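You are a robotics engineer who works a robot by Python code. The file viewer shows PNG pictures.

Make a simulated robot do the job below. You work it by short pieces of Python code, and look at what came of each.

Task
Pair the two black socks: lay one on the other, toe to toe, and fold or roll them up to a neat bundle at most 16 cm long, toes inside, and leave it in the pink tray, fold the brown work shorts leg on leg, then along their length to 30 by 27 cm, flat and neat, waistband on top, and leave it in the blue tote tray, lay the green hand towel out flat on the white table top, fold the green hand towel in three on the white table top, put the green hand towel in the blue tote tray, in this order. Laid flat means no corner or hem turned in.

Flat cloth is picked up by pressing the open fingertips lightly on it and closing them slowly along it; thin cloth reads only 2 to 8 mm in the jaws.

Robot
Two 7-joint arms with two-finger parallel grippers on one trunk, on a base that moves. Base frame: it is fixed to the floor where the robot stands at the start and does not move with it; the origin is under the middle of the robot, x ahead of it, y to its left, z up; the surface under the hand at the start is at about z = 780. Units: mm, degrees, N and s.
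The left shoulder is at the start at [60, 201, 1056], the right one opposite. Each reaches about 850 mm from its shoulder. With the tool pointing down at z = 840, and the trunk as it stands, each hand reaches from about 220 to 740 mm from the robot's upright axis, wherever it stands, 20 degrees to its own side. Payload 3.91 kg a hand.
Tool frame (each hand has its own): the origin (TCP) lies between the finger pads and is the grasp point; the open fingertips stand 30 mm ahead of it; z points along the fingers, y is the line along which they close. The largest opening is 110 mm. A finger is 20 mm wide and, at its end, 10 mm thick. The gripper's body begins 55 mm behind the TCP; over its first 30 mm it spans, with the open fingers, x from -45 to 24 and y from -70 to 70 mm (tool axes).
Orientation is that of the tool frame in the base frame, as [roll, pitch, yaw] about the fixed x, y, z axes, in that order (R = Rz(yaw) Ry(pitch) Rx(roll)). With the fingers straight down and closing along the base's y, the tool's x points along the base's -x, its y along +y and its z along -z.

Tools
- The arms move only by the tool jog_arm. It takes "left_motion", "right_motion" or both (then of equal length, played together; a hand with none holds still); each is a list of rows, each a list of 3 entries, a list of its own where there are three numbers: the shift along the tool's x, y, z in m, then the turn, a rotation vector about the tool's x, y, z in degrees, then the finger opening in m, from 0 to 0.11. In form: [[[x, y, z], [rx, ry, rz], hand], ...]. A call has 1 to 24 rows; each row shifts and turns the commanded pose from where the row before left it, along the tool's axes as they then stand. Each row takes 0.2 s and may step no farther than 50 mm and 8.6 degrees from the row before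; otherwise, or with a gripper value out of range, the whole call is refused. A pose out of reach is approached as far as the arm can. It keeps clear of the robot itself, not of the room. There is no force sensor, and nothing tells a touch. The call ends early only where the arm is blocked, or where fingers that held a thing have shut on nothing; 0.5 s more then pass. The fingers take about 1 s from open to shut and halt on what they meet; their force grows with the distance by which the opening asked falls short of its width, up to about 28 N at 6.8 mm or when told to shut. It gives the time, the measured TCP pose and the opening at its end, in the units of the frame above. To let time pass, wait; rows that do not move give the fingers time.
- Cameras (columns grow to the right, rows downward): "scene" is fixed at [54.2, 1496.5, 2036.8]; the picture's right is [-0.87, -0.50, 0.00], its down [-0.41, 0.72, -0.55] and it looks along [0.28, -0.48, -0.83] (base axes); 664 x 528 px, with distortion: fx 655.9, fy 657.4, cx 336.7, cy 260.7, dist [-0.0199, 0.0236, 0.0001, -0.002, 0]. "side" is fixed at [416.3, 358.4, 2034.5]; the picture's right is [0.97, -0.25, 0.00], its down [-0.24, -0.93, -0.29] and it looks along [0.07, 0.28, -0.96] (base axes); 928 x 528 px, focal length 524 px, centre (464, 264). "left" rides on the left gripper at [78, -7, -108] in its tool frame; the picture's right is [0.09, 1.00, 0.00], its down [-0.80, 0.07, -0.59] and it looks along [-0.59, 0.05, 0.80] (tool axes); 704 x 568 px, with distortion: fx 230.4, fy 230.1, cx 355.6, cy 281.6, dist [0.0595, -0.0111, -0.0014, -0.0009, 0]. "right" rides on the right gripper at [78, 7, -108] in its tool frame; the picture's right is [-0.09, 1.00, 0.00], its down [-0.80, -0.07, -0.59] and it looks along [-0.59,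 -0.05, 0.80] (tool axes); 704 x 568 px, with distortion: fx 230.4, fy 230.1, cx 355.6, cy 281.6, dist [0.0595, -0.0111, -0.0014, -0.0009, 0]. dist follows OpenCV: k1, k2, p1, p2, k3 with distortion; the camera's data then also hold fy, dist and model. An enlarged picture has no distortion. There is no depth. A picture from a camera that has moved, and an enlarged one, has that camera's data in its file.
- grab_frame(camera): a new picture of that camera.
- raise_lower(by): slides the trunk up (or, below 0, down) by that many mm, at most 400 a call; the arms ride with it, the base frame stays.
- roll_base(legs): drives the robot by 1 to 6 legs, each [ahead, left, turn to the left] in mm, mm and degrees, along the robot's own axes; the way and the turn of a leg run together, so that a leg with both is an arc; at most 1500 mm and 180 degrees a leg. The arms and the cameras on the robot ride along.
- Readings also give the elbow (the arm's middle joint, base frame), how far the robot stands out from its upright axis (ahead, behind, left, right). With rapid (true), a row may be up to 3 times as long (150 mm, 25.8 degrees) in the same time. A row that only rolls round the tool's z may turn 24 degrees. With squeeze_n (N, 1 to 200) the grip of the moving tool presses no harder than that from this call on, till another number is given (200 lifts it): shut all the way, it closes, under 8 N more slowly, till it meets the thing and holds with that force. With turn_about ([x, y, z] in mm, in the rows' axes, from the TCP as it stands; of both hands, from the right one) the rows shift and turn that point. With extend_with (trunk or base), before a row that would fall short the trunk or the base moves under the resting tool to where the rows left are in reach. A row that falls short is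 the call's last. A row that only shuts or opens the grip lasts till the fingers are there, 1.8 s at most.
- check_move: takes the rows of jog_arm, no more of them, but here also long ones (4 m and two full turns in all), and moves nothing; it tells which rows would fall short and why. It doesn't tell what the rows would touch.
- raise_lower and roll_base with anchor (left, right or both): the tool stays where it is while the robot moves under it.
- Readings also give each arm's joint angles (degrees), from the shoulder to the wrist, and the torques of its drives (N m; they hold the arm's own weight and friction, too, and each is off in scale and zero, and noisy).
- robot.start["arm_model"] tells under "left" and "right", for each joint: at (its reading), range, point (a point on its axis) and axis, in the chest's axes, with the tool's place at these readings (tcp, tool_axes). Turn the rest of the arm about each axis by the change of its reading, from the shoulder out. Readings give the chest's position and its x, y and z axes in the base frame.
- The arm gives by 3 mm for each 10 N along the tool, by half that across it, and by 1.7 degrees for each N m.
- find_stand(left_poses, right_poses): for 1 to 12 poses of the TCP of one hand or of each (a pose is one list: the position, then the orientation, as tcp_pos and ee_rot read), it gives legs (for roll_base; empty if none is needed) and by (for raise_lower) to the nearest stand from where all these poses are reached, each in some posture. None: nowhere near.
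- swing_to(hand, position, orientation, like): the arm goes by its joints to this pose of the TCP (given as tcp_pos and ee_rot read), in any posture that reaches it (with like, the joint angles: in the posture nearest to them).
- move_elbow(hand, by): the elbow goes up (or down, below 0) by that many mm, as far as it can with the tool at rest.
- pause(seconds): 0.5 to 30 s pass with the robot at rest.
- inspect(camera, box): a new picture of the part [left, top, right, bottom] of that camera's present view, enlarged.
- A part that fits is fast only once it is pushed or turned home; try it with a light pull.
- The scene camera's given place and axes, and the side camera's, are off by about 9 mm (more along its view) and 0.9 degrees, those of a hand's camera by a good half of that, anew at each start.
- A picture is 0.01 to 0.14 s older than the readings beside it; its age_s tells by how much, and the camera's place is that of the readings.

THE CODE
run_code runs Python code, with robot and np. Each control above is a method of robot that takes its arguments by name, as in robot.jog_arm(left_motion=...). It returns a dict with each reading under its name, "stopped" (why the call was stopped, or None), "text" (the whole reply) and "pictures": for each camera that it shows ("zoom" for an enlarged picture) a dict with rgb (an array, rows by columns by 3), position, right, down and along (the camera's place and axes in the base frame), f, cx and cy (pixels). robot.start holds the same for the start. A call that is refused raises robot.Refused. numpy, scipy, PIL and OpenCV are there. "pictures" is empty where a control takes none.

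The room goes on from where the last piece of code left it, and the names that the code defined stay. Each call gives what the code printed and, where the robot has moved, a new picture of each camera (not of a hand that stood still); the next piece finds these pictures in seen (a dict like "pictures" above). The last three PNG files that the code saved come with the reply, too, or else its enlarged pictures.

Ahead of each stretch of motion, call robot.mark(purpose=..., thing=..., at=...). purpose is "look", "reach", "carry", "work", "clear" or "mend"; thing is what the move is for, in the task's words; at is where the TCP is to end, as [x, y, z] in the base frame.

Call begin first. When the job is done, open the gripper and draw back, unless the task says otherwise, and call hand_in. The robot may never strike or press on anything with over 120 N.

Request:
begin()

```text
The code runs in /workdir/runs/start0.
time_s: 0.0
left_tcp_pos: [377.1, 431.1, 1068.9]
left_ee_rot: [-179.9, -0.1, -180.0]
left_opening: 110.0
left_joint angles: [10.6, 6.5, -14.7, 93.2, -17.2, 72.5, -21.1]
left_joint torques: [-2.32, -8.7, 0.63, -6.71, -0.01, -0.06, 0.05]
left_elbow: [98.0, 323.0, 1369.0]
right_tcp_pos: [376.5, 19.8, 1051.3]
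right_ee_rot: [-180.0, 0.0, 180.0]
right_opening: 110.0
right_joint angles: [-44.3, 29.2, -4.2, 96.4, -14.1, 68.2, 47.2]
right_joint torques: [-3.12, -8.67, 1.25, -6.15, 0.15, 0.05, -0.07]
right_elbow: [178.0, -194.0, 1373.0]
trunk travel left (down, up): [-500.0, 90.0]
robot x, y, heading: [-0.1, -0.8, -0.1]
stands out: [430.0, 290.0, 500.0, 300.0]
chest position: [1.5, 1.0, 1055.7]
chest axes: [[1.0, 0.0, -0.0014], [0.0, 1.0, -0.001], [0.0014, 0.001, 1.0]]
at 0 s; pictures: scene, right, left, side
```

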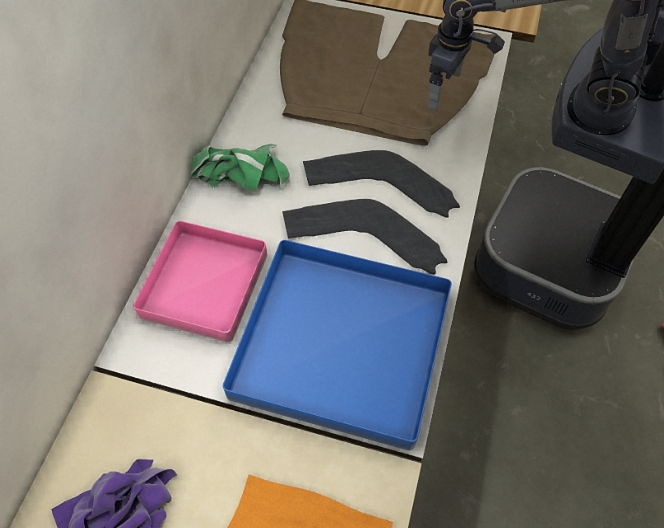

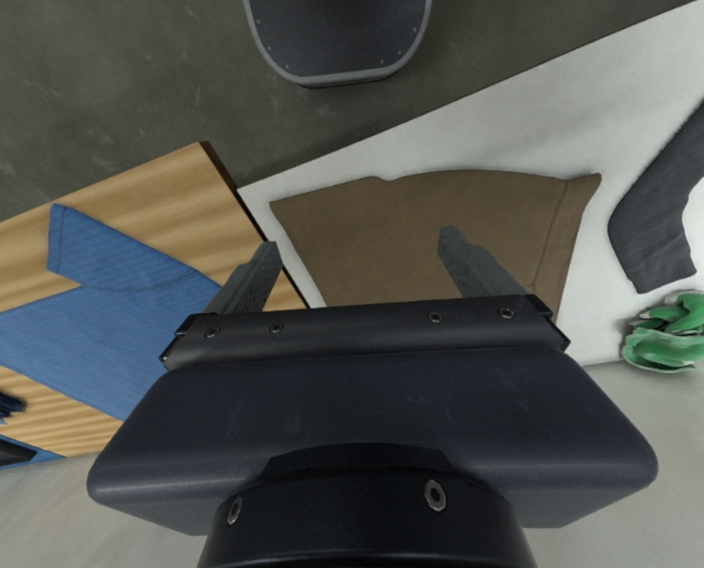

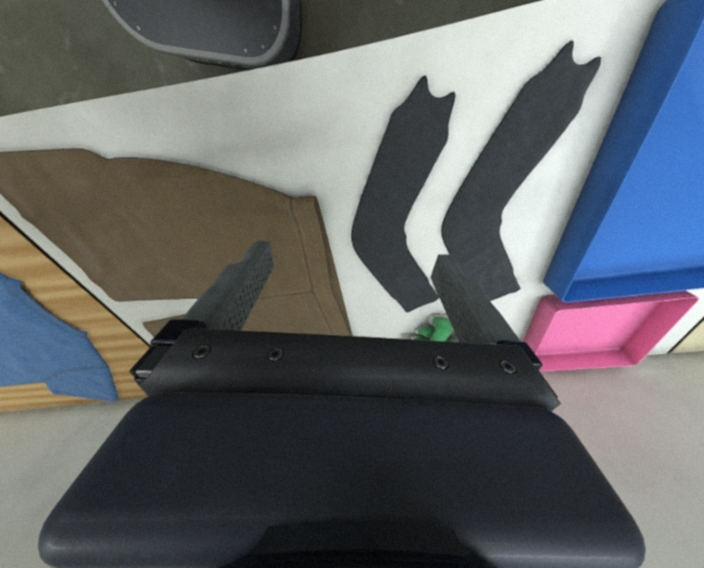

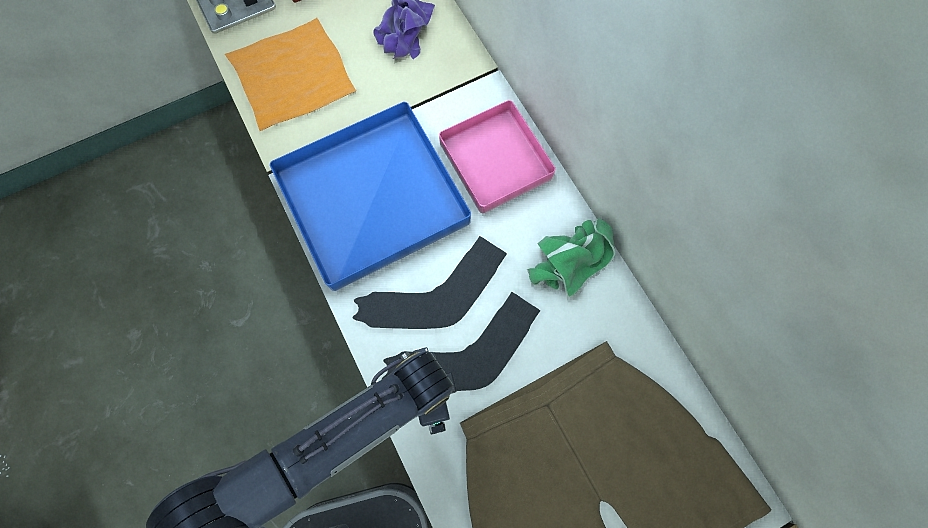

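```python
import numpy as np, cv2, json, os
from PIL import Image
from scipy.spatial.transform import Rotation as Rot
print(robot.start.keys())
for k,v in robot.start['pictures'].items():
    print(k,{a:(b if a!='rgb' else b.shape) for a,b in v.items()})
print(json.dumps(robot.start['arm_model'],default=lambda x: np.asarray(x).tolist()))
print([m for m in dir(robot) if not m.startswith('_')])
print(robot.start['text'])
```

```text
dict_keys(['stopped', 'text', 'time_s', 'left_tcp_pos', 'left_ee_rot', 'left_opening', 'left_joint angles', 'left_joint torques', 'left_elbow', 'right_tcp_pos', 'right_ee_rot', 'right_opening', 'right_joint angles', 'right_joint torques', 'right_elbow', 'trunk travel left (down, up)', 'robot x, y, heading', 'stands out', 'chest position', 'chest axes', 'pictures', 'arm_model'])
scene {'position': array([  54.2, 1496.5, 2036.8]), 'right': array([-0.8673, -0.4978,  0.    ]), 'down': array([-0.4142,  0.7216, -0.5547]), 'along': array([ 0.2761, -0.4811, -0.832 ]), 'f': 655.9, 'cx': 336.7, 'cy': 260.7, 'fy': 657.4, 'dist': array([-0.0199,  0.0236,  0.0001, -0.002 ,  0.    ]), 'model': 'radial', 'age_s': 0.09, 'rgb': (528, 664, 3)}
right {'position': array([ 298.7,   27.1, 1160.6]), 'right': array([ 0.0891,  0.996 , -0.0011]), 'down': array([ 0.8022, -0.0711,  0.5929]), 'along': array([ 0.5905, -0.0536, -0.8053]), 'f': 230.4, 'cx': 355.6, 'cy': 281.6, 'fy': 230.1, 'dist': array([ 0.0595, -0.0111, -0.0014, -0.0009,  0.    ]), 'model': 'radial', 'age_s': 0.097, 'rgb': (568, 704, 3)}
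left {'position': array([ 299.6,  424.3, 1177.5]), 'right': array([-0.0862,  0.9963, -0.0022]), 'down': array([0.8029, 0.0707, 0.592 ]), 'along': array([ 0.59  ,  0.0493, -0.806 ]), 'f': 230.4, 'cx': 355.6, 'cy': 281.6, 'fy': 230.1, 'dist': array([ 0.0595, -0.0111, -0.0014, -0.0009,  0.    ]), 'model': 'radial', 'age_s': 0.093, 'rgb': (568, 704, 3)}
side {'position': array([ 416.3,  358.4, 2034.5]), 'right': array([ 0.9685, -0.2491,  0.    ]), 'down': array([-0.2384, -0.9269, -0.2899]), 'along': array([ 0.0722,  0.2807, -0.9571]), 'f': 524.5, 'cx': 464.0, 'cy': 264.0, 'age_s': 0.12, 'rgb': (528, 928, 3)}
{"left": {"at": [10.6, 6.55, -14.75, 93.17, -17.21, 72.5, -21.13], "range": [[-129.0, 129.0], [-84.0, 118.0], [-147.0, 147.0], [2.0, 152.0], [-164.0, 164.0], [-115.0, 115.0], [-172.0, 172.0]], "point": [[58.7, 145.3, -150.7], [58.5, 200.4, 0.5], [69.8, 236.8, 94.5], [96.0, 321.9, 313.7], [184.9, 356.1, 283.8], [373.8, 428.9, 220.3], [373.9, 429.0, 150.3]], "axis": [[-0.0013, 0.342, 0.9397], [-0.1836, 0.9237, -0.3364], [-0.1108, -0.3595, -0.9266], [-0.4261, 0.8594, -0.2825], [-0.8904, -0.3431, 0.2992], [-0.3597, 0.9331, -0.0002], [-0.0015, -0.0003, 1.0]], "slides": [false, false, false, false, false, false, false], "tcp": [374.1, 429.0, 15.3], "tool_axes": [[-1.0, 0.0009, -0.0015], [0.0009, 1.0, 0.0003], [0.0015, 0.0003, -1.0]]}, "right": {"at": [-44.34, 29.23, -4.25, 96.43, -14.09, 68.2, 47.24], "range": [[-129.0, 129.0], [-84.0, 118.0], [-147.0, 147.0], [2.0, 152.0], [-164.0, 164.0], [-115.0, 115.0], [-172.0, 172.0]], "point": [[58.7, -147.1, -151.0], [58.5, -202.4, 0.1], [93.8, -200.4, 95.1], [176.1, -195.5, 316.9], [239.2, -127.4, 280.1], [373.1, 17.3, 201.9], [373.3, 17.5, 131.9]], "axis": [[0.0013, 0.3438, -0.9391], [-0.6993, 0.6716, 0.2449], [0.348, 0.0205, 0.9373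], [-0.6511, 0.7246, 0.2259], [0.6314, 0.6822, -0.3688], [-0.7341, 0.6791, -0.0005], [0.0023, 0.0018, -1.0]], "slides": [false, false, false, false, false, false, false], "tcp": [373.6, 17.7, -3.1], "tool_axes": [[-1.0, 0.0002, -0.0023], [0.0002, 1.0, 0.0018], [0.0023, 0.0018, -1.0]]}}
['Refused', 'start']
time_s: 0.0
left_tcp_pos: [377.1, 431.1, 1068.9]
left_ee_rot: [-179.9, -0.1, -180.0]
left_opening: 110.0
left_joint angles: [10.6, 6.5, -14.7, 93.2, -17.2, 72.5, -21.1]
left_joint torques: [-2.32, -8.7, 0.63, -6.71, -0.01, -0.06, 0.05]
left_elbow: [98.0, 323.0, 1369.0]
right_tcp_pos: [376.5, 19.8, 1051.3]
right_ee_rot: [-180.0, 0.0, 180.0]
right_opening: 110.0
right_joint angles: [-44.3, 29.2, -4.2, 96.4, -14.1, 68.2, 47.2]
right_joint torques: [-3.12, -8.67, 1.25, -6.15, 0.15, 0.05, -0.07]
right_elbow: [178.0, -194.0, 1373.0]
trunk travel left (down, up): [-500.0, 90.0]
robot x, y, heading: [-0.1, -0.8, -0.1]
stands out: [430.0, 290.0, 500.0, 300.0]
chest position: [1.5, 1.0, 1055.7]
chest axes: [[1.0, 0.0, -0.0014], [0.0, 1.0, -0.001], [0.0014, 0.001, 1.0]]
at 0 s; pictures: none, as the robot has not moved
```

```python
def camK(c):
    return np.array([[c['f'],0,c['cx']],[0,c.get('fy',c['f']),c['cy']],[0,0,1.]])
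def camR(c):
    return np.array([c['right'],c['down'],c['along']],float)
def proj(c,P):
    P=np.asarray(P,float); sh=P.shape[:-1]
    Q=(P.reshape(-1,3)-np.asarray(c['position']))@camR(c).T
    z=np.maximum(Q[:,2],1e-6)
    x=Q[:,0]/z; y=Q[:,1]/z
    d=c.get('dist')
    if d is not None:
        k1,k2,p1,p2,k3=d
        r2=x*x+y*y
        bad=r2>3.2
        rad=1+k1*r2+k2*r2*r2+k3*r2**3
        x,y=x*rad+2*p1*x*y+p2*(r2+2*x*x), y*rad+p1*(r2+2*y*y)+2*p2*x*y
        x[bad]=1e3
    u=c['f']*x+c['cx']; v=c.get('fy',c['f'])*y+c['cy']
    u[Q[:,2]<=0]=-1e4
    return np.stack([u,v],-1).reshape(*sh,2)
def ray(c,uv):
    uv=np.asarray(uv,float).reshape(-1,1,2)
    d=c.get('dist')
    n=cv2.undistortPointsIter(uv,camK(c),np.asarray(d,float) if d is not None else np.zeros(5),None,None,(cv2.TERM_CRITERIA_COUNT|cv2.TERM_CRITERIA_EPS,100,1e-9)).reshape(-1,2)
    D=np.c_[n,np.ones(len(n))]@camR(c)
    return D/np.linalg.norm(D,axis=1,keepdims=True)
def back(c,uv,z=780):
    D=ray(c,uv); p=np.asarray(c['position'],float)
    t=(z-p[2])/D[:,2]
    R=p+D*t[:,None]
    return R[0] if np.asarray(uv).ndim==1 else R
def tri(obs):
    A=np.zeros((3,3)); b=np.zeros(3); L=[]
    for c,uv in obs:
        d=ray(c,uv)[0]; p=np.asarray(c['position'],float)
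        M=np.eye(3)-np.outer(d,d); A+=M; b+=M@p; L.append((M,p))
    X=np.linalg.solve(A,b)
    return X,[float(np.linalg.norm(M@(X-p))) for M,p in L]
def ortho(c,xr,yr,z=780,s=1.0,grid=50,name=None,gain=1.0):
    # picture: up = +x, left = +y
    xs=np.arange(xr[1],xr[0],-1/s); ys=np.arange(yr[1],yr[0],-1/s)
    X,Y=np.meshgrid(xs,ys,indexing='ij')
    uv=proj(c,np.stack([X,Y,np.full_like(X,z)],-1)).astype(np.float32)
    im=cv2.remap(np.ascontiguousarray(c['rgb']),uv[...,0],uv[...,1],cv2.INTER_CUBIC)
    if gain!=1: im=np.clip(im.astype(float)*gain,0,255).astype(np.uint8)
    if grid:
        ov=im.copy()
        for x in np.arange(np.ceil(xr[0]/grid)*grid,xr[1],grid):
            r=int(round((xr[1]-x)*s)); cv2.line(ov,(0,r),(im.shape[1],r),(255,255,0),1)
        for y in np.arange(np.ceil(yr[0]/grid)*grid,yr[1],grid):
            q=int(round((yr[1]-y)*s)); cv2.line(ov,(q,0),(q,im.shape[0]),(255,255,0),1)
        im=cv2.addWeighted(ov,0.3,im,0.7,0)
        for x in np.arange(np.ceil(xr[0]/grid)*grid,xr[1],grid):
            r=int(round((xr[1]-x)*s)); cv2.putText(im,str(int(x)),(2,r-2),cv2.FONT_HERSHEY_SIMPLEX,0.38,(255,0,0),1)
        for y in np.arange(np.ceil(yr[0]/grid)*grid,yr[1],grid):
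            q=int(round((yr[1]-y)*s)); cv2.putText(im,str(int(y)),(q+1,12),cv2.FONT_HERSHEY_SIMPLEX,0.38,(255,0,0),1)
    if name: Image.fromarray(im).save(name)
    return im
P0=robot.start['pictures']
ortho(P0['side'],(0,1000),(-250,1400),s=0.8,grid=100,name='o1.png')
ortho(P0['scene'],(0,1000),(-250,1400),s=0.8,grid=100,name='o2.png')
a=ortho(P0['left'],(0,1000),(-250,1400),s=0.8,grid=100,name='o3.png')
```

```text
at 0 s; pictures: o1.png, o2.png, o3.png
```

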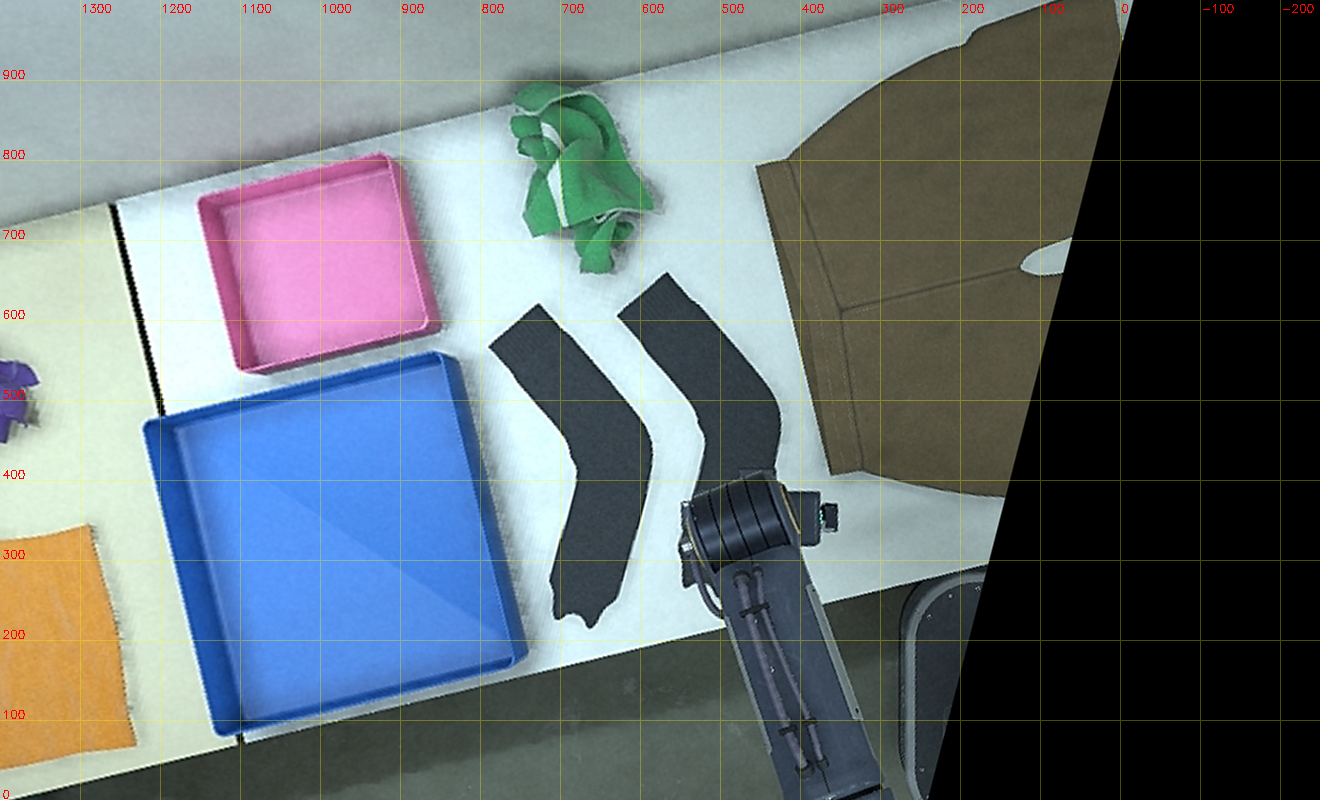

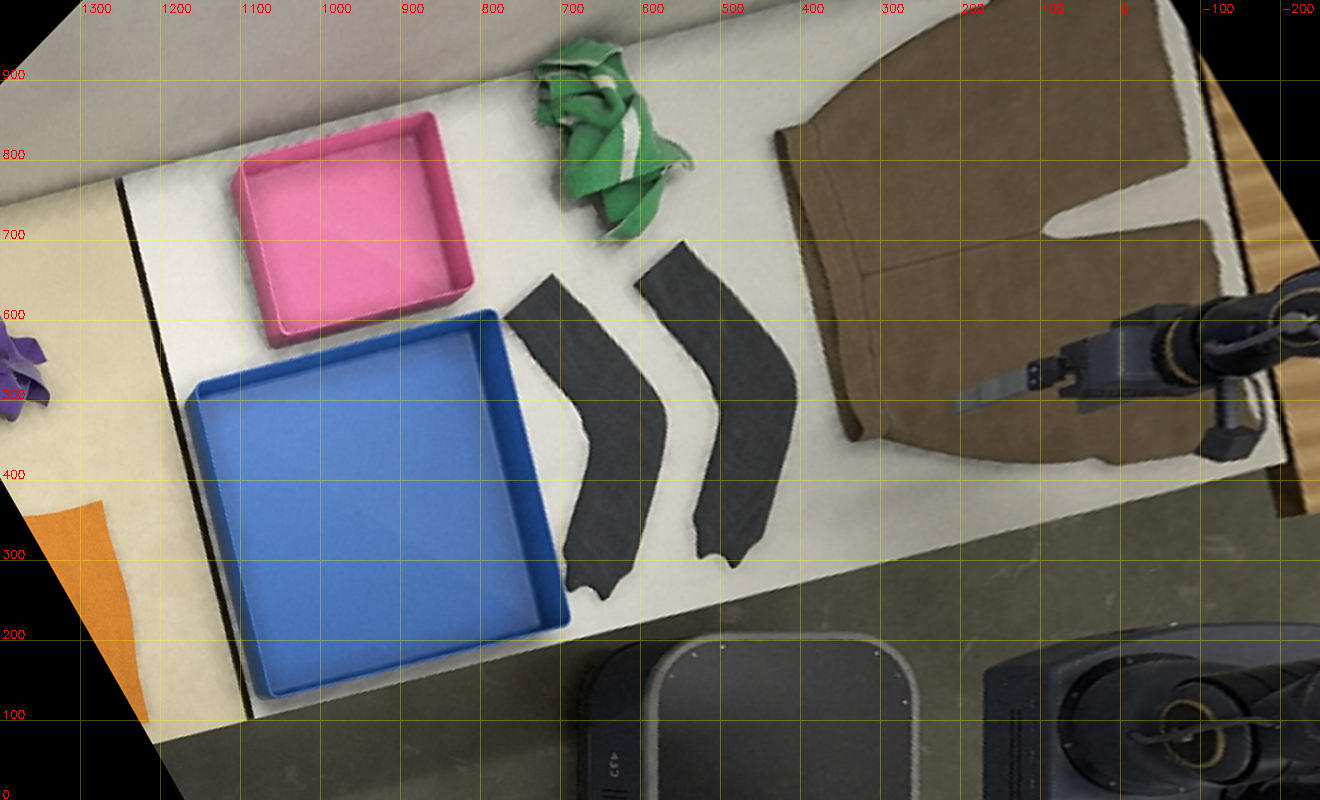

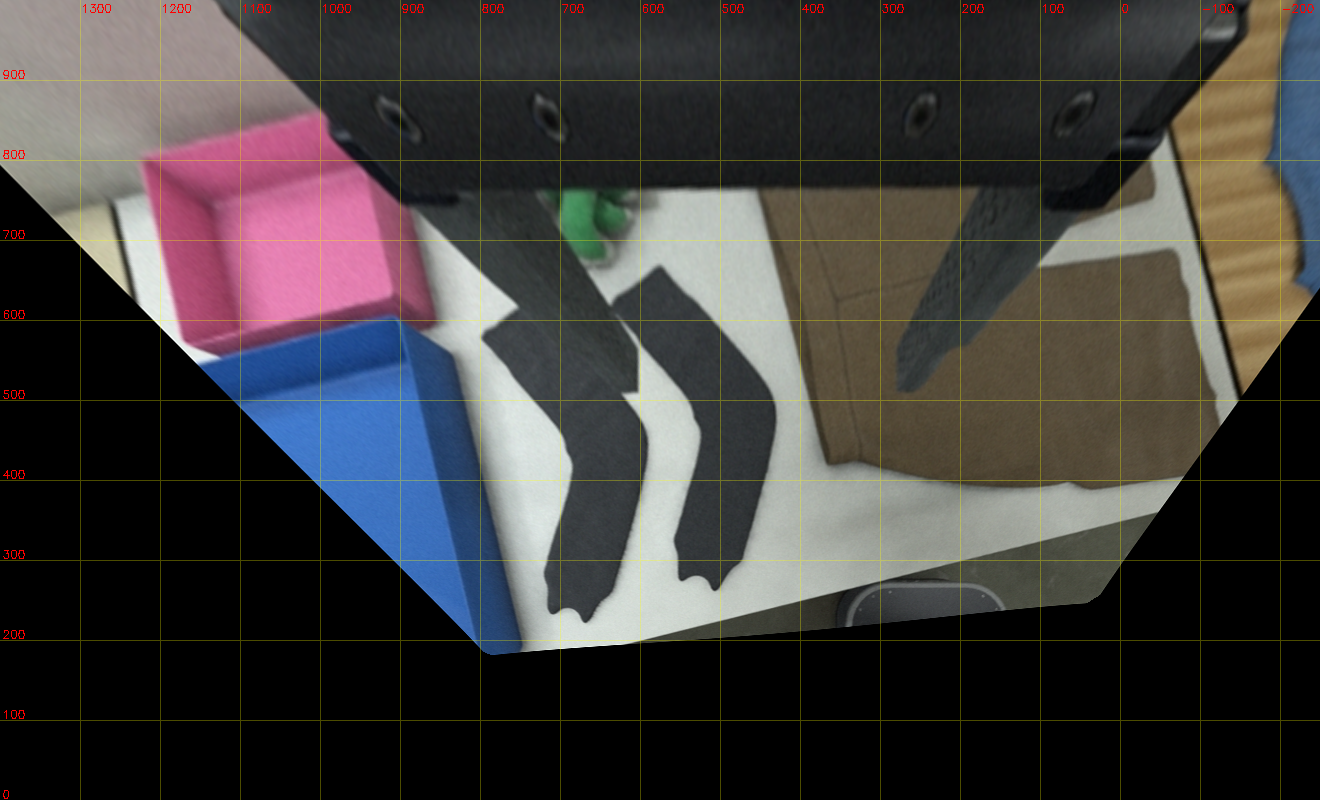

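```python
Z={}
def zoom(cam,box,name=None):
    r=robot.inspect(camera=cam,box=list(box))
    c=r['pictures']['zoom']
    if name: Image.fromarray(c['rgb']).save(name)
    return c
Z['s1']=zoom('side',[330,215,560,400],'z1.png')
Z['s2']=zoom('scene',[270,135,480,290],'z2.png')
Z['s3']=zoom('side',[510,200,640,310],'z3.png')
for k in Z: print({a:(b if a!='rgb' else b.shape) for a,b in Z[k].items()})
```

```text
{'position': array([ 416.3,  358.4, 2034.5]), 'right': array([ 0.9685, -0.2491,  0.    ]), 'down': array([-0.2384, -0.9269, -0.2899]), 'along': array([ 0.0722,  0.2807, -0.9571]), 'f': 1497.1, 'cx': 518.2, 'cy': 139.8, 'age_s': 0.12, 'rgb': (528, 928, 3)}
{'position': array([  54.2, 1496.5, 2036.8]), 'right': array([-0.8673, -0.4978,  0.    ]), 'down': array([-0.4142,  0.7216, -0.5547]), 'along': array([ 0.2761, -0.4811, -0.832 ]), 'f': 2068.9, 'cx': 210.4, 'cy': 413.8, 'age_s': 0.09, 'rgb': (524, 664, 3)}
{'position': array([ 416.3,  358.4, 2034.5]), 'right': array([ 0.9685, -0.2491,  0.    ]), 'down': array([-0.2384, -0.9269, -0.2899]), 'along': array([ 0.0722,  0.2807, -0.9571]), 'f': 2517.8, 'cx': -68.8, 'cy': 307.2, 'age_s': 0.12, 'rgb': (528, 928, 3)}
at 0 s; pictures: z1.png, z2.png, z3.png
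```

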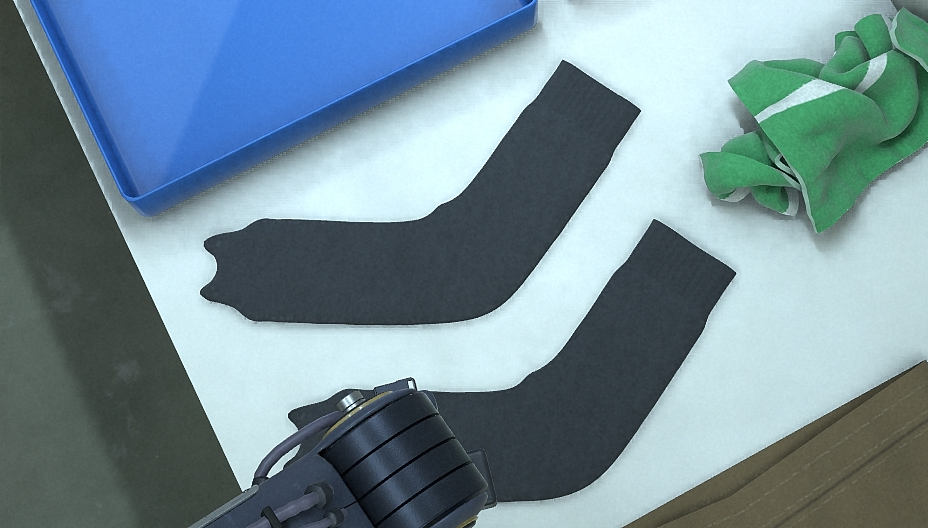

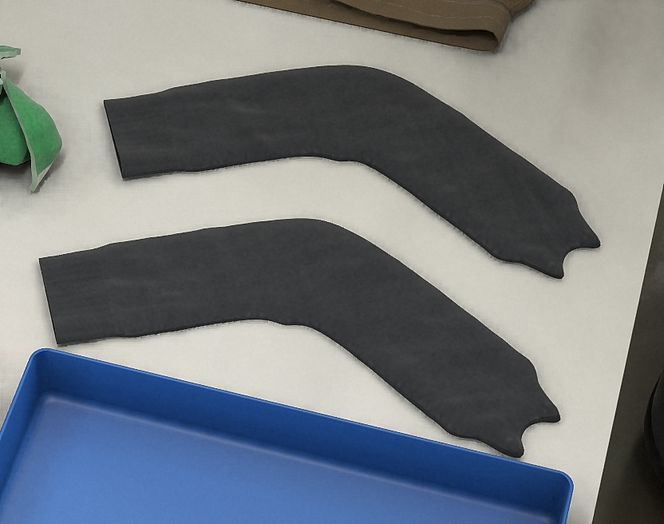

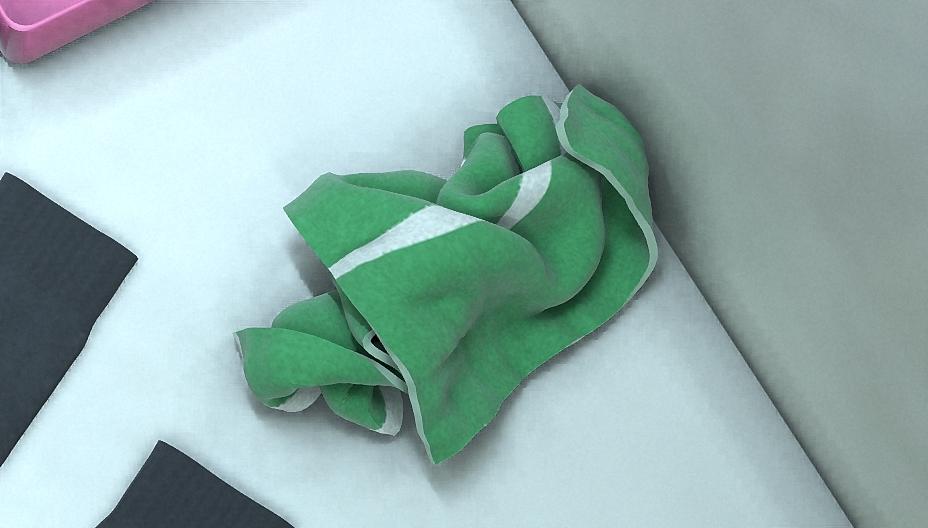

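```python
Z['l1']=zoom('left',[330,20,640,330],'z1.png')
Z['r1']=zoom('right',[220,130,704,380],'z2.png')
Z['sc3']=zoom('scene',[260,0,530,170],'z3.png')
```

```text
at 0 s; pictures: z1.png, z2.png, z3.png
```

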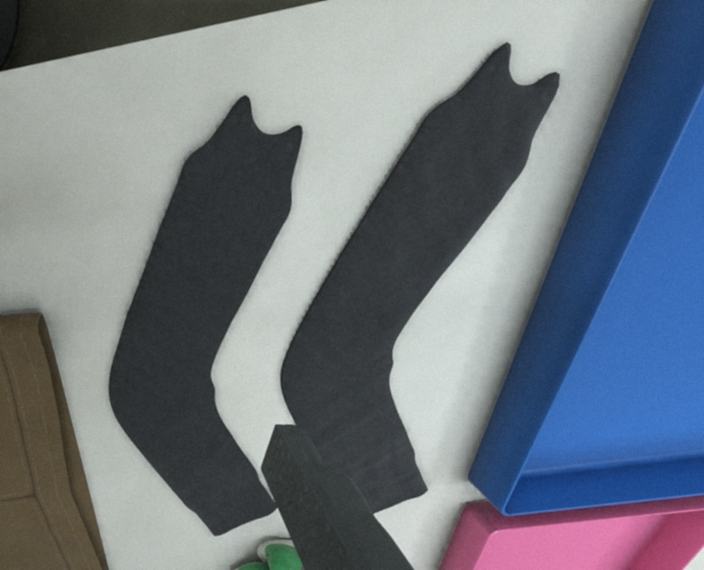

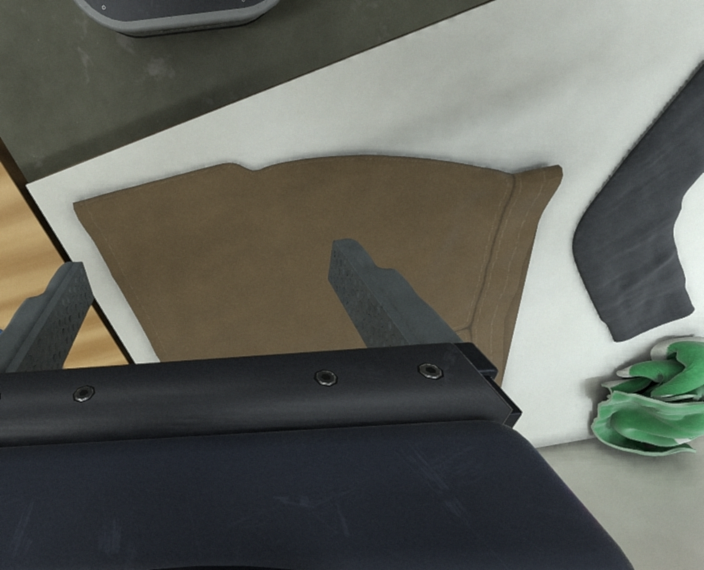

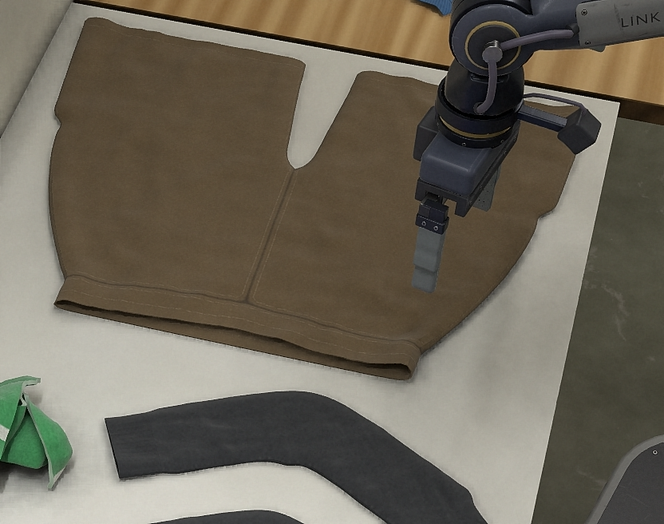

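```python
Z['s4']=zoom('side',[440,320,810,528],'z1.png')
Z['s5']=zoom('side',[250,60,570,300],'z2.png')
Z['sc5']=zoom('scene',[90,200,470,480],'z3.png')
```

```text
at 0 s; pictures: z1.png, z2.png, z3.png
```

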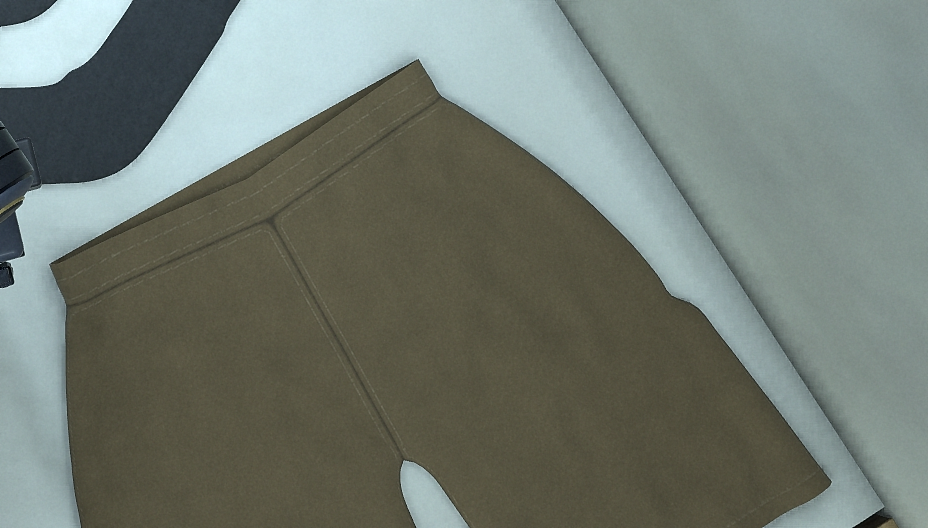

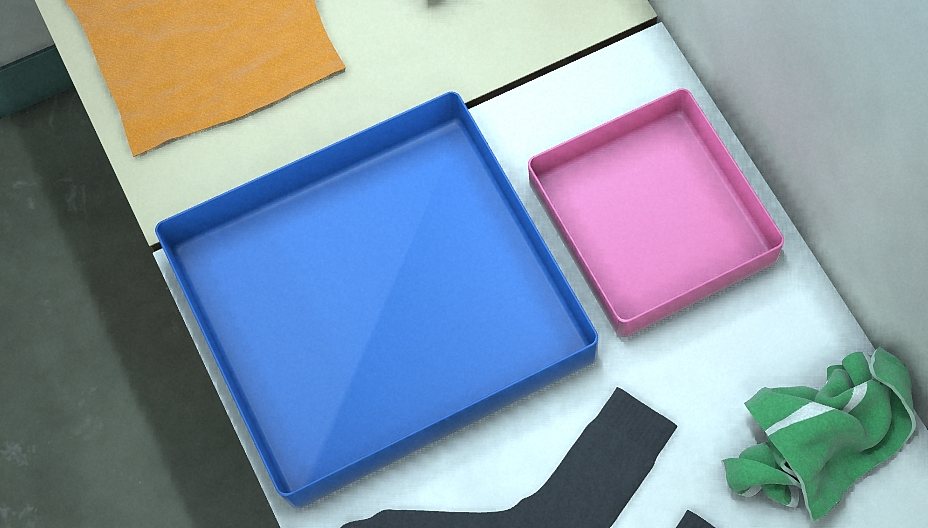

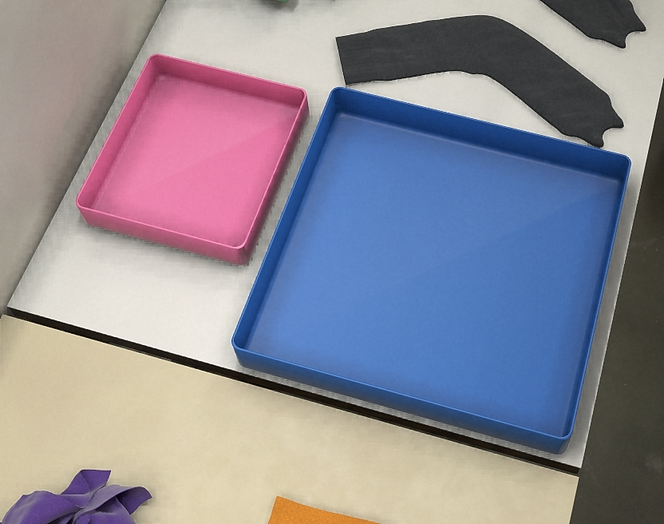

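```python
from scipy.optimize import least_squares
camof={'s1':'side','s2':'scene','s3':'side','l1':'left','r1':'right','sc3':'scene','s4':'side','s5':'side','sc5':'scene'}
OBS=[]  # (pointname, camkind, picture dict, uv)
def add(key,d,kind=None,pic=None):
    for n,uv in d.items(): OBS.append((n,kind or camof[key],{k:v for k,v in (pic or Z[key]).items() if k!='rgb'},np.array(uv,float)))
add('s1',dict(AhL=(204,243),AhR=(200,293),AcL=(563,60),AcR=(641,110),BcL=(654,219),BcR=(737,273),BhL=(288,414)))
add('s2',dict(BcR=(104,100),BcL=(123,179),BhR=(600,245),BhL=(562,278),AcR=(39,258),AcL=(57,344),AhR=(560,420),AhL=(521,456)))
add('l1',dict(BhR=(245,96),BhL=(301,126),BcR=(215,535),BcL=(276,510),AhR=(508,43),AhL=(559,73),AcL=(427,492)))
add('r1',dict(BcR=(615,342),BcL=(693,311),Tnr=(27,185)))
add('sc3',dict(Tnr=(619,102),Tfr=(75,3),crotch=(294,169),wfar=(54,303),junc=(248,302)))
add('s4',dict(crotch=(404,460),wfar=(418,60),junc=(272,221),Tfr=(883,508)))
add('s5',dict(Tnl=(153,253),Tfl=(662,23)))
add('sc5',dict(Tnl=(581,468),Tfl=(6,309)))
CAL={k:np.zeros(6) for k in ['side','scene','left','right']}
def fix(c,kind,cal=None):
    v=(cal or CAL)[kind]; R=camR(c)
    c2=dict(c); R2=Rot.from_rotvec(np.radians(v[3:])).as_matrix()@R
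    c2['position']=np.asarray(c['position'],float)+v[:3]@R
    c2['right'],c2['down'],c2['along']=R2
    return c2
ZPRI={n:(0,0.3) for n in ['Tnr','Tfr','Tnl','Tfl']}
ZPRI.update({n:(3,2) for n in ['AhL','AhR','AcL','AcR','BcL','BcR','BhL','BhR']})
ZT=[780,4]
def BA():
    global PTS,ZTAB
    names=sorted({o[0] for o in OBS}); kinds=list(CAL)
    X0=[]
    for n in names:
        o=[o for o in OBS if o[0]==n][0]; X0.append(back(fix(o[2],o[1]),o[3],783))
    x0=np.r_[np.concatenate([CAL[k] for k in kinds]),780,np.ravel(X0)]
    def res(x):
        cal={k:x[6*i:6*i+6] for i,k in enumerate(kinds)}
        zt=x[24]; X=dict(zip(names,x[25:].reshape(-1,3)))
        r=[]
        for n,k,c,uv in OBS:
            r+=list((proj(fix(c,k,cal),X[n])-uv)/1.5)
        for k in kinds:
            s=1 if k in('side','scene') else 0.55
            r+=list(cal[k][:3]/(np.array([5,5,8])*s))+list(cal[k][3:]/(0.55*s))
        for n,(dz,sd) in ZPRI.items():
            if n in X: r.append((X[n][2]-zt-dz)/sd)
        r.append((zt-ZT[0])/ZT[1])
        return np.array(r)
    s=least_squares(res,x0,loss='soft_l1',f_scale=2)
    for i,k in enumerate(kinds): CAL[k]=s.x[6*i:6*i+6]
    ZTAB=s.x[24]; PTS=dict(zip(names,s.x[25:].reshape(-1,3)))
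    r=res(s.x)
    print('ztab',ZTAB,'rms',np.sqrt(np.mean(r[:2*len(OBS)]**2))*1.5)
    for k in kinds: print(k,CAL[k].round(2))
    for i,o in enumerate(OBS):
        if np.abs(r[2*i:2*i+2]).max()>1.7: print('  big',o[0],o[1],(r[2*i:2*i+2]*1.5).round(1))
BA()
for n,p in PTS.items(): print(n,p.round(1))
```

```text
ztab 779.8849902205955 rms 0.7662273694459565
side [ 1.15  1.85  5.31 -0.4  -0.13 -0.02]
scene [ 2.3  -1.52 -5.18  0.93 -0.41 -0.23]
left [ 1.36 -1.38  2.32 -0.19  0.16 -0.11]
right [-0.36  1.84 -1.67  0.19 -0.08  0.07]
AcL [573.8 792.6 784.6]
AcR [627.7 731.1 783.5]
AhL [234.  709.9 782.6]
AhR [222.9 668.1 782.4]
BcL [612.1 633.4 784.5]
BcR [666.  571.2 782.3]
BhL [274.2 550.2 782.2]
BhR [262.  507.5 782.4]
Tfl [ 756.9 1262.2  779.8]
Tfr [1059.8   -7.4  779.9]
Tnl [  80.8 1098.1  779.9]
Tnr [ 387.4 -167.5  779.9]
crotch [672.  132.9 780.8]
junc [617.7 353.7 785.5]
wfar [796.4 460.3 787.3]
at 0 s; pictures: none, as the robot has not moved
```

```python
e=(PTS['Tnl']-PTS['Tnr'])+(PTS['Tfl']-PTS['Tfr'])
TH=np.degrees(np.arctan2(-e[0],e[1])); print(TH)
T0=np.r_[PTS['Tnr'][:2],0]
RT=Rot.from_euler('z',TH,degrees=True).as_matrix()
def t2b(p): return np.asarray(p,float)@RT.T+T0
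def b2t(p): return (np.asarray(p,float)-T0)@RT
def orthoT(c,ur,vr,z=782,s=1.0,grid=50,name=None,gain=1.0,gamma=1.0,pts=None):
    us=np.arange(ur[1],ur[0],-1/s); vs=np.arange(vr[1],vr[0],-1/s)
    U,V=np.meshgrid(us,vs,indexing='ij')
    uv=proj(c,t2b(np.stack([U,V,np.full_like(U,z)],-1))).astype(np.float32)
    im=cv2.remap(np.ascontiguousarray(c['rgb']),uv[...,0],uv[...,1],cv2.INTER_CUBIC)
    if gain!=1 or gamma!=1: im=np.clip(255*(im/255.)**gamma*gain,0,255).astype(np.uint8)
    if grid:
        ov=im.copy()
        gu=np.arange(np.ceil(ur[0]/grid)*grid,ur[1],grid); gv=np.arange(np.ceil(vr[0]/grid)*grid,vr[1],grid)
        for x in gu:
            r=int(round((ur[1]-x)*s)); cv2.line(ov,(0,r),(im.shape[1],r),(255,255,0),1)
        for y in gv:
            q=int(round((vr[1]-y)*s)); cv2.line(ov,(q,0),(q,im.shape[0]),(255,255,0),1)
        im=cv2.addWeighted(ov,0.25,im,0.75,0)
        for x in gu:
            r=int(round((ur[1]-x)*s)); cv2.putText(im,str(int(x)),(2,r-2),cv2.FONT_HERSHEY_SIMPLEX,0.38,(255,0,0),1)
        for y in gv:
            q=int(round((vr[1]-y)*s)); cv2.putText(im,str(int(y)),(q+1,12),cv2.FONT_HERSHEY_SIMPLEX,0.38,(255,0,0),1)
    if pts is not None:
        for p in pts: cv2.circle(im,(int(round((vr[1]-p[1])*s)),int(round((ur[1]-p[0])*s))),3,(255,0,255),-1)
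    if name: Image.fromarray(im).save(name)
    return im
def zoomT(cam,ur,vr,zr=(780,820)):
    c=fix(P0[cam],cam)
    uv=proj(c,t2b([[u,v,z] for u in ur for v in vr for z in zr]))
    H,W=P0[cam]['rgb'].shape[:2]
    box=[max(0,uv[:,0].min()),max(0,uv[:,1].min()),min(W,uv[:,0].max()),min(H,uv[:,1].max())]
    return fix(zoom(cam,[int(b) for b in box]),cam)
for n,p in PTS.items(): print(n,b2t(p).round(1))
print('robot',b2t([0,0,0]))
orthoT(fix(P0['side'],'side'),(-100,760),(-50,1350),s=1,name='o1.png')
orthoT(fix(P0['scene'],'scene'),(-100,760),(-50,1350),s=1,name='o2.png')
orthoT(fix(Z['sc3'],'scene'),(-20,720),(-30,620),s=1.4,name='o3.png',z=784);
```

```text
13.51946926993503
AcL [405.6 889.9 784.6]
AcR [443.6 817.5 783.5]
AhL [ 56.  888.9 782.6]
AhR [ 35.3 850.9 782.4]
BcL [405.7 726.2 784.5]
BcR [443.5 653.1 782.3]
BhL [ 57.7 724.3 782.2]
BhR [ 35.8 685.6 782.4]
Tfl [ 693.5 1303.7  779.8]
Tfr [691.2  -1.5 779.9]
Tnl [  -2.3 1302.2  779.9]
Tnr [  0.    0.  779.9]
crotch [347.  225.6 780.8]
junc [345.7 452.9 785.5]
wfar [544.4 514.8 787.3]
robot [-337.53964392  253.44162396    0.        ]
at 0 s; pictures: o1.png, o2.png, o3.png
```

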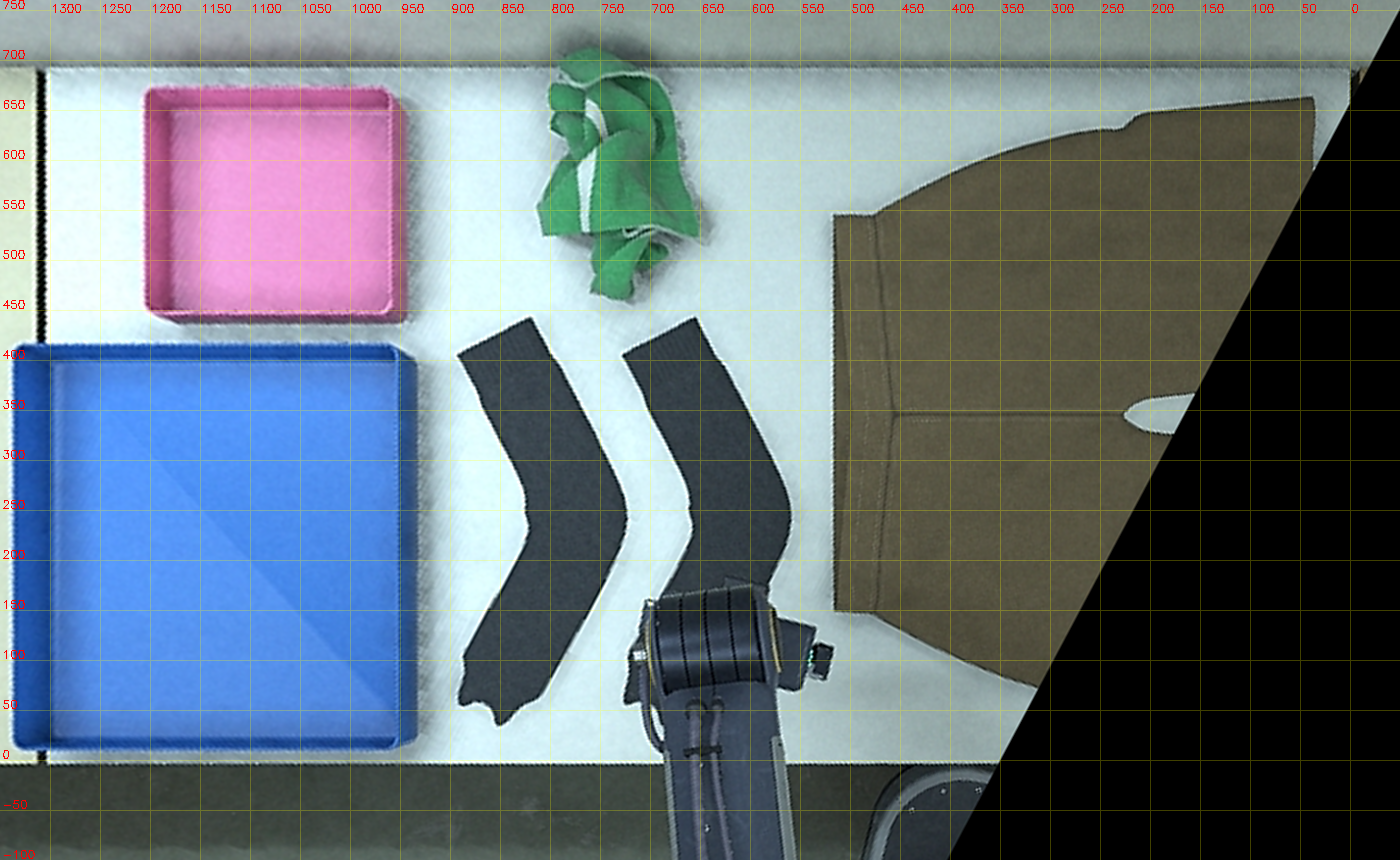

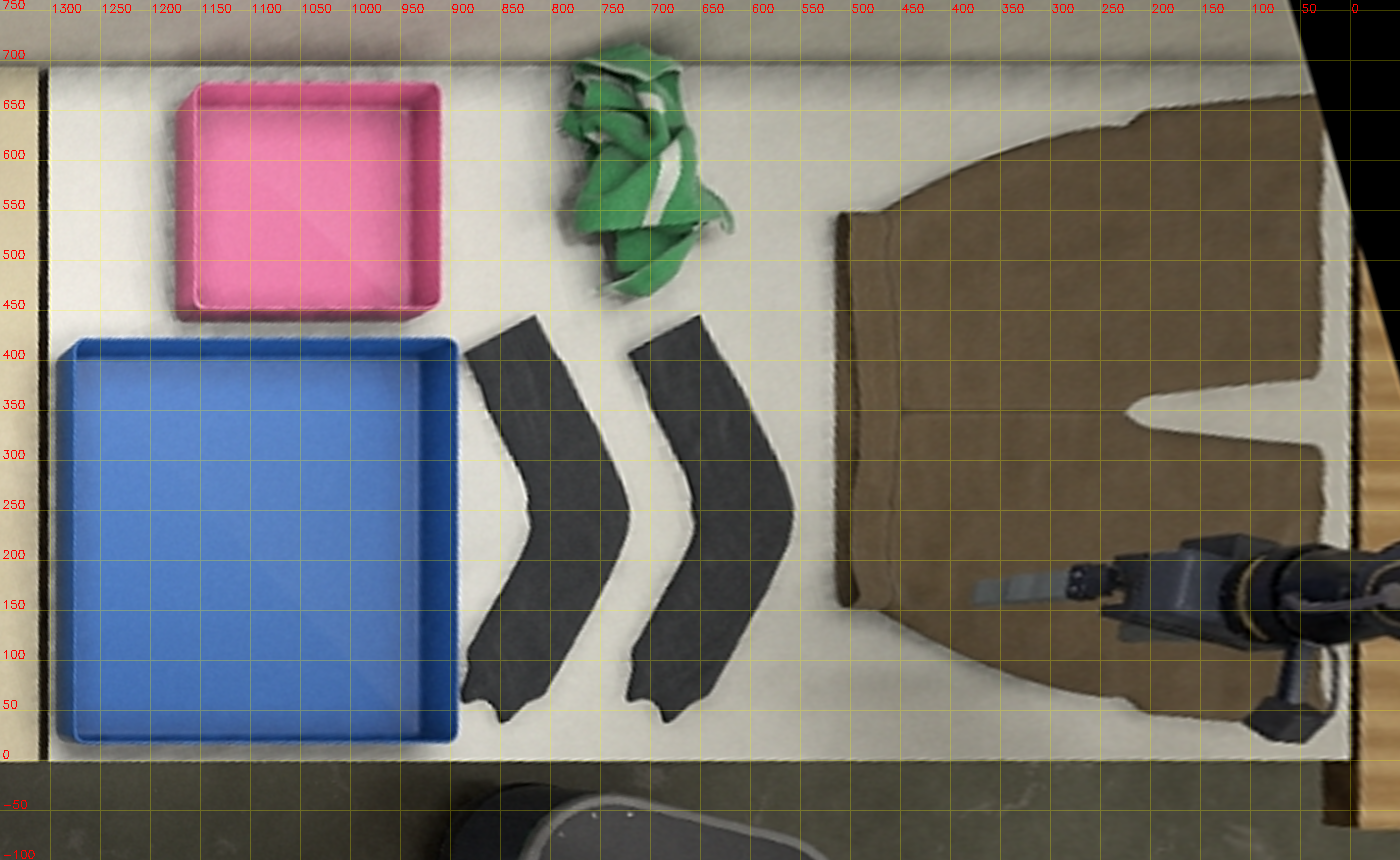

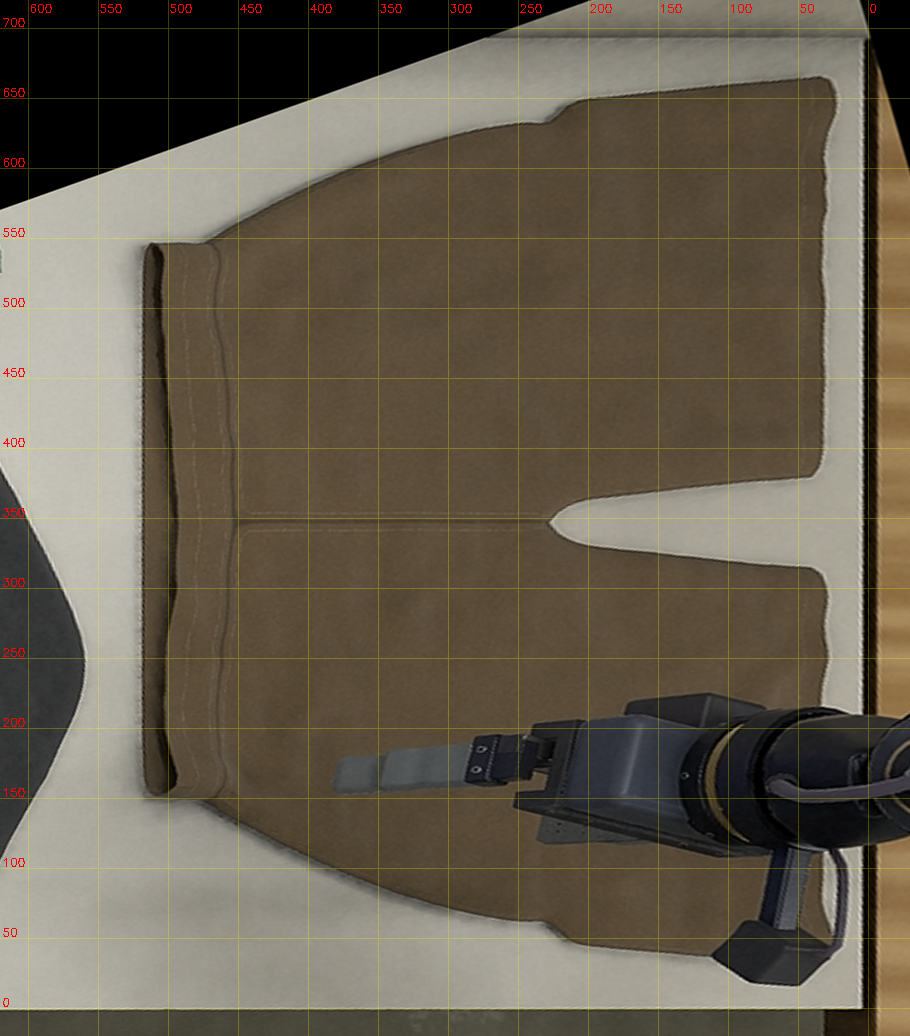

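```python
zoom('scene',[440,0,664,340],'z1.png')
zoom('right',[100,0,704,260],'z2.png')
zoom('left',[0,0,600,200],'z3.png')
def Rtool(yaw=0,tilt=0,roll=0):
    # table-frame yaw; tilt>0: fingers lean to +u (away), about the table's v axis, applied after yaw
    R0=np.diag([-1.,1,-1])
    return RT@Rot.from_euler('y',-tilt,degrees=True).as_matrix()@Rot.from_euler('x',roll,degrees=True).as_matrix()@Rot.from_euler('z',yaw,degrees=True).as_matrix()@R0
def pose6(pT,R): return list(t2b(pT))+list(Rot.from_matrix(R).as_euler('xyz',degrees=True))
for pT,R in [([400,700,810],Rtool()),([550,1060,830],Rtool()),([640,500,810],Rtool()),([640,500,810],Rtool(0,30))]:
    r=robot.find_stand(left_poses=[pose6(pT,R)])
    print(pT,{k:v for k,v in r.items() if k in('legs','by','text')})
```

```text
[400, 700, 810] {'text': 'legs: [[150.0, 75.0, 0.0]]\nby: 0.0', 'legs': [[150.0, 75.0, 0.0]], 'by': 0.0}
[550, 1060, 830] {'text': 'legs: [[300.0, 375.0, 0.0]]\nby: 0.0', 'legs': [[300.0, 375.0, 0.0]], 'by': 0.0}
[640, 500, 810] {'text': 'legs: [[375.0, 75.0, 0.0]]\nby: 0.0', 'legs': [[375.0, 75.0, 0.0]], 'by': 0.0}
[640, 500, 810] {'text': 'legs: [[225.0, 150.0, 0.0]]\nby: 0.0', 'legs': [[225.0, 150.0, 0.0]], 'by': 0.0}
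at 0 s; pictures: scene, side, z1.png, z2.png, z3.png
```

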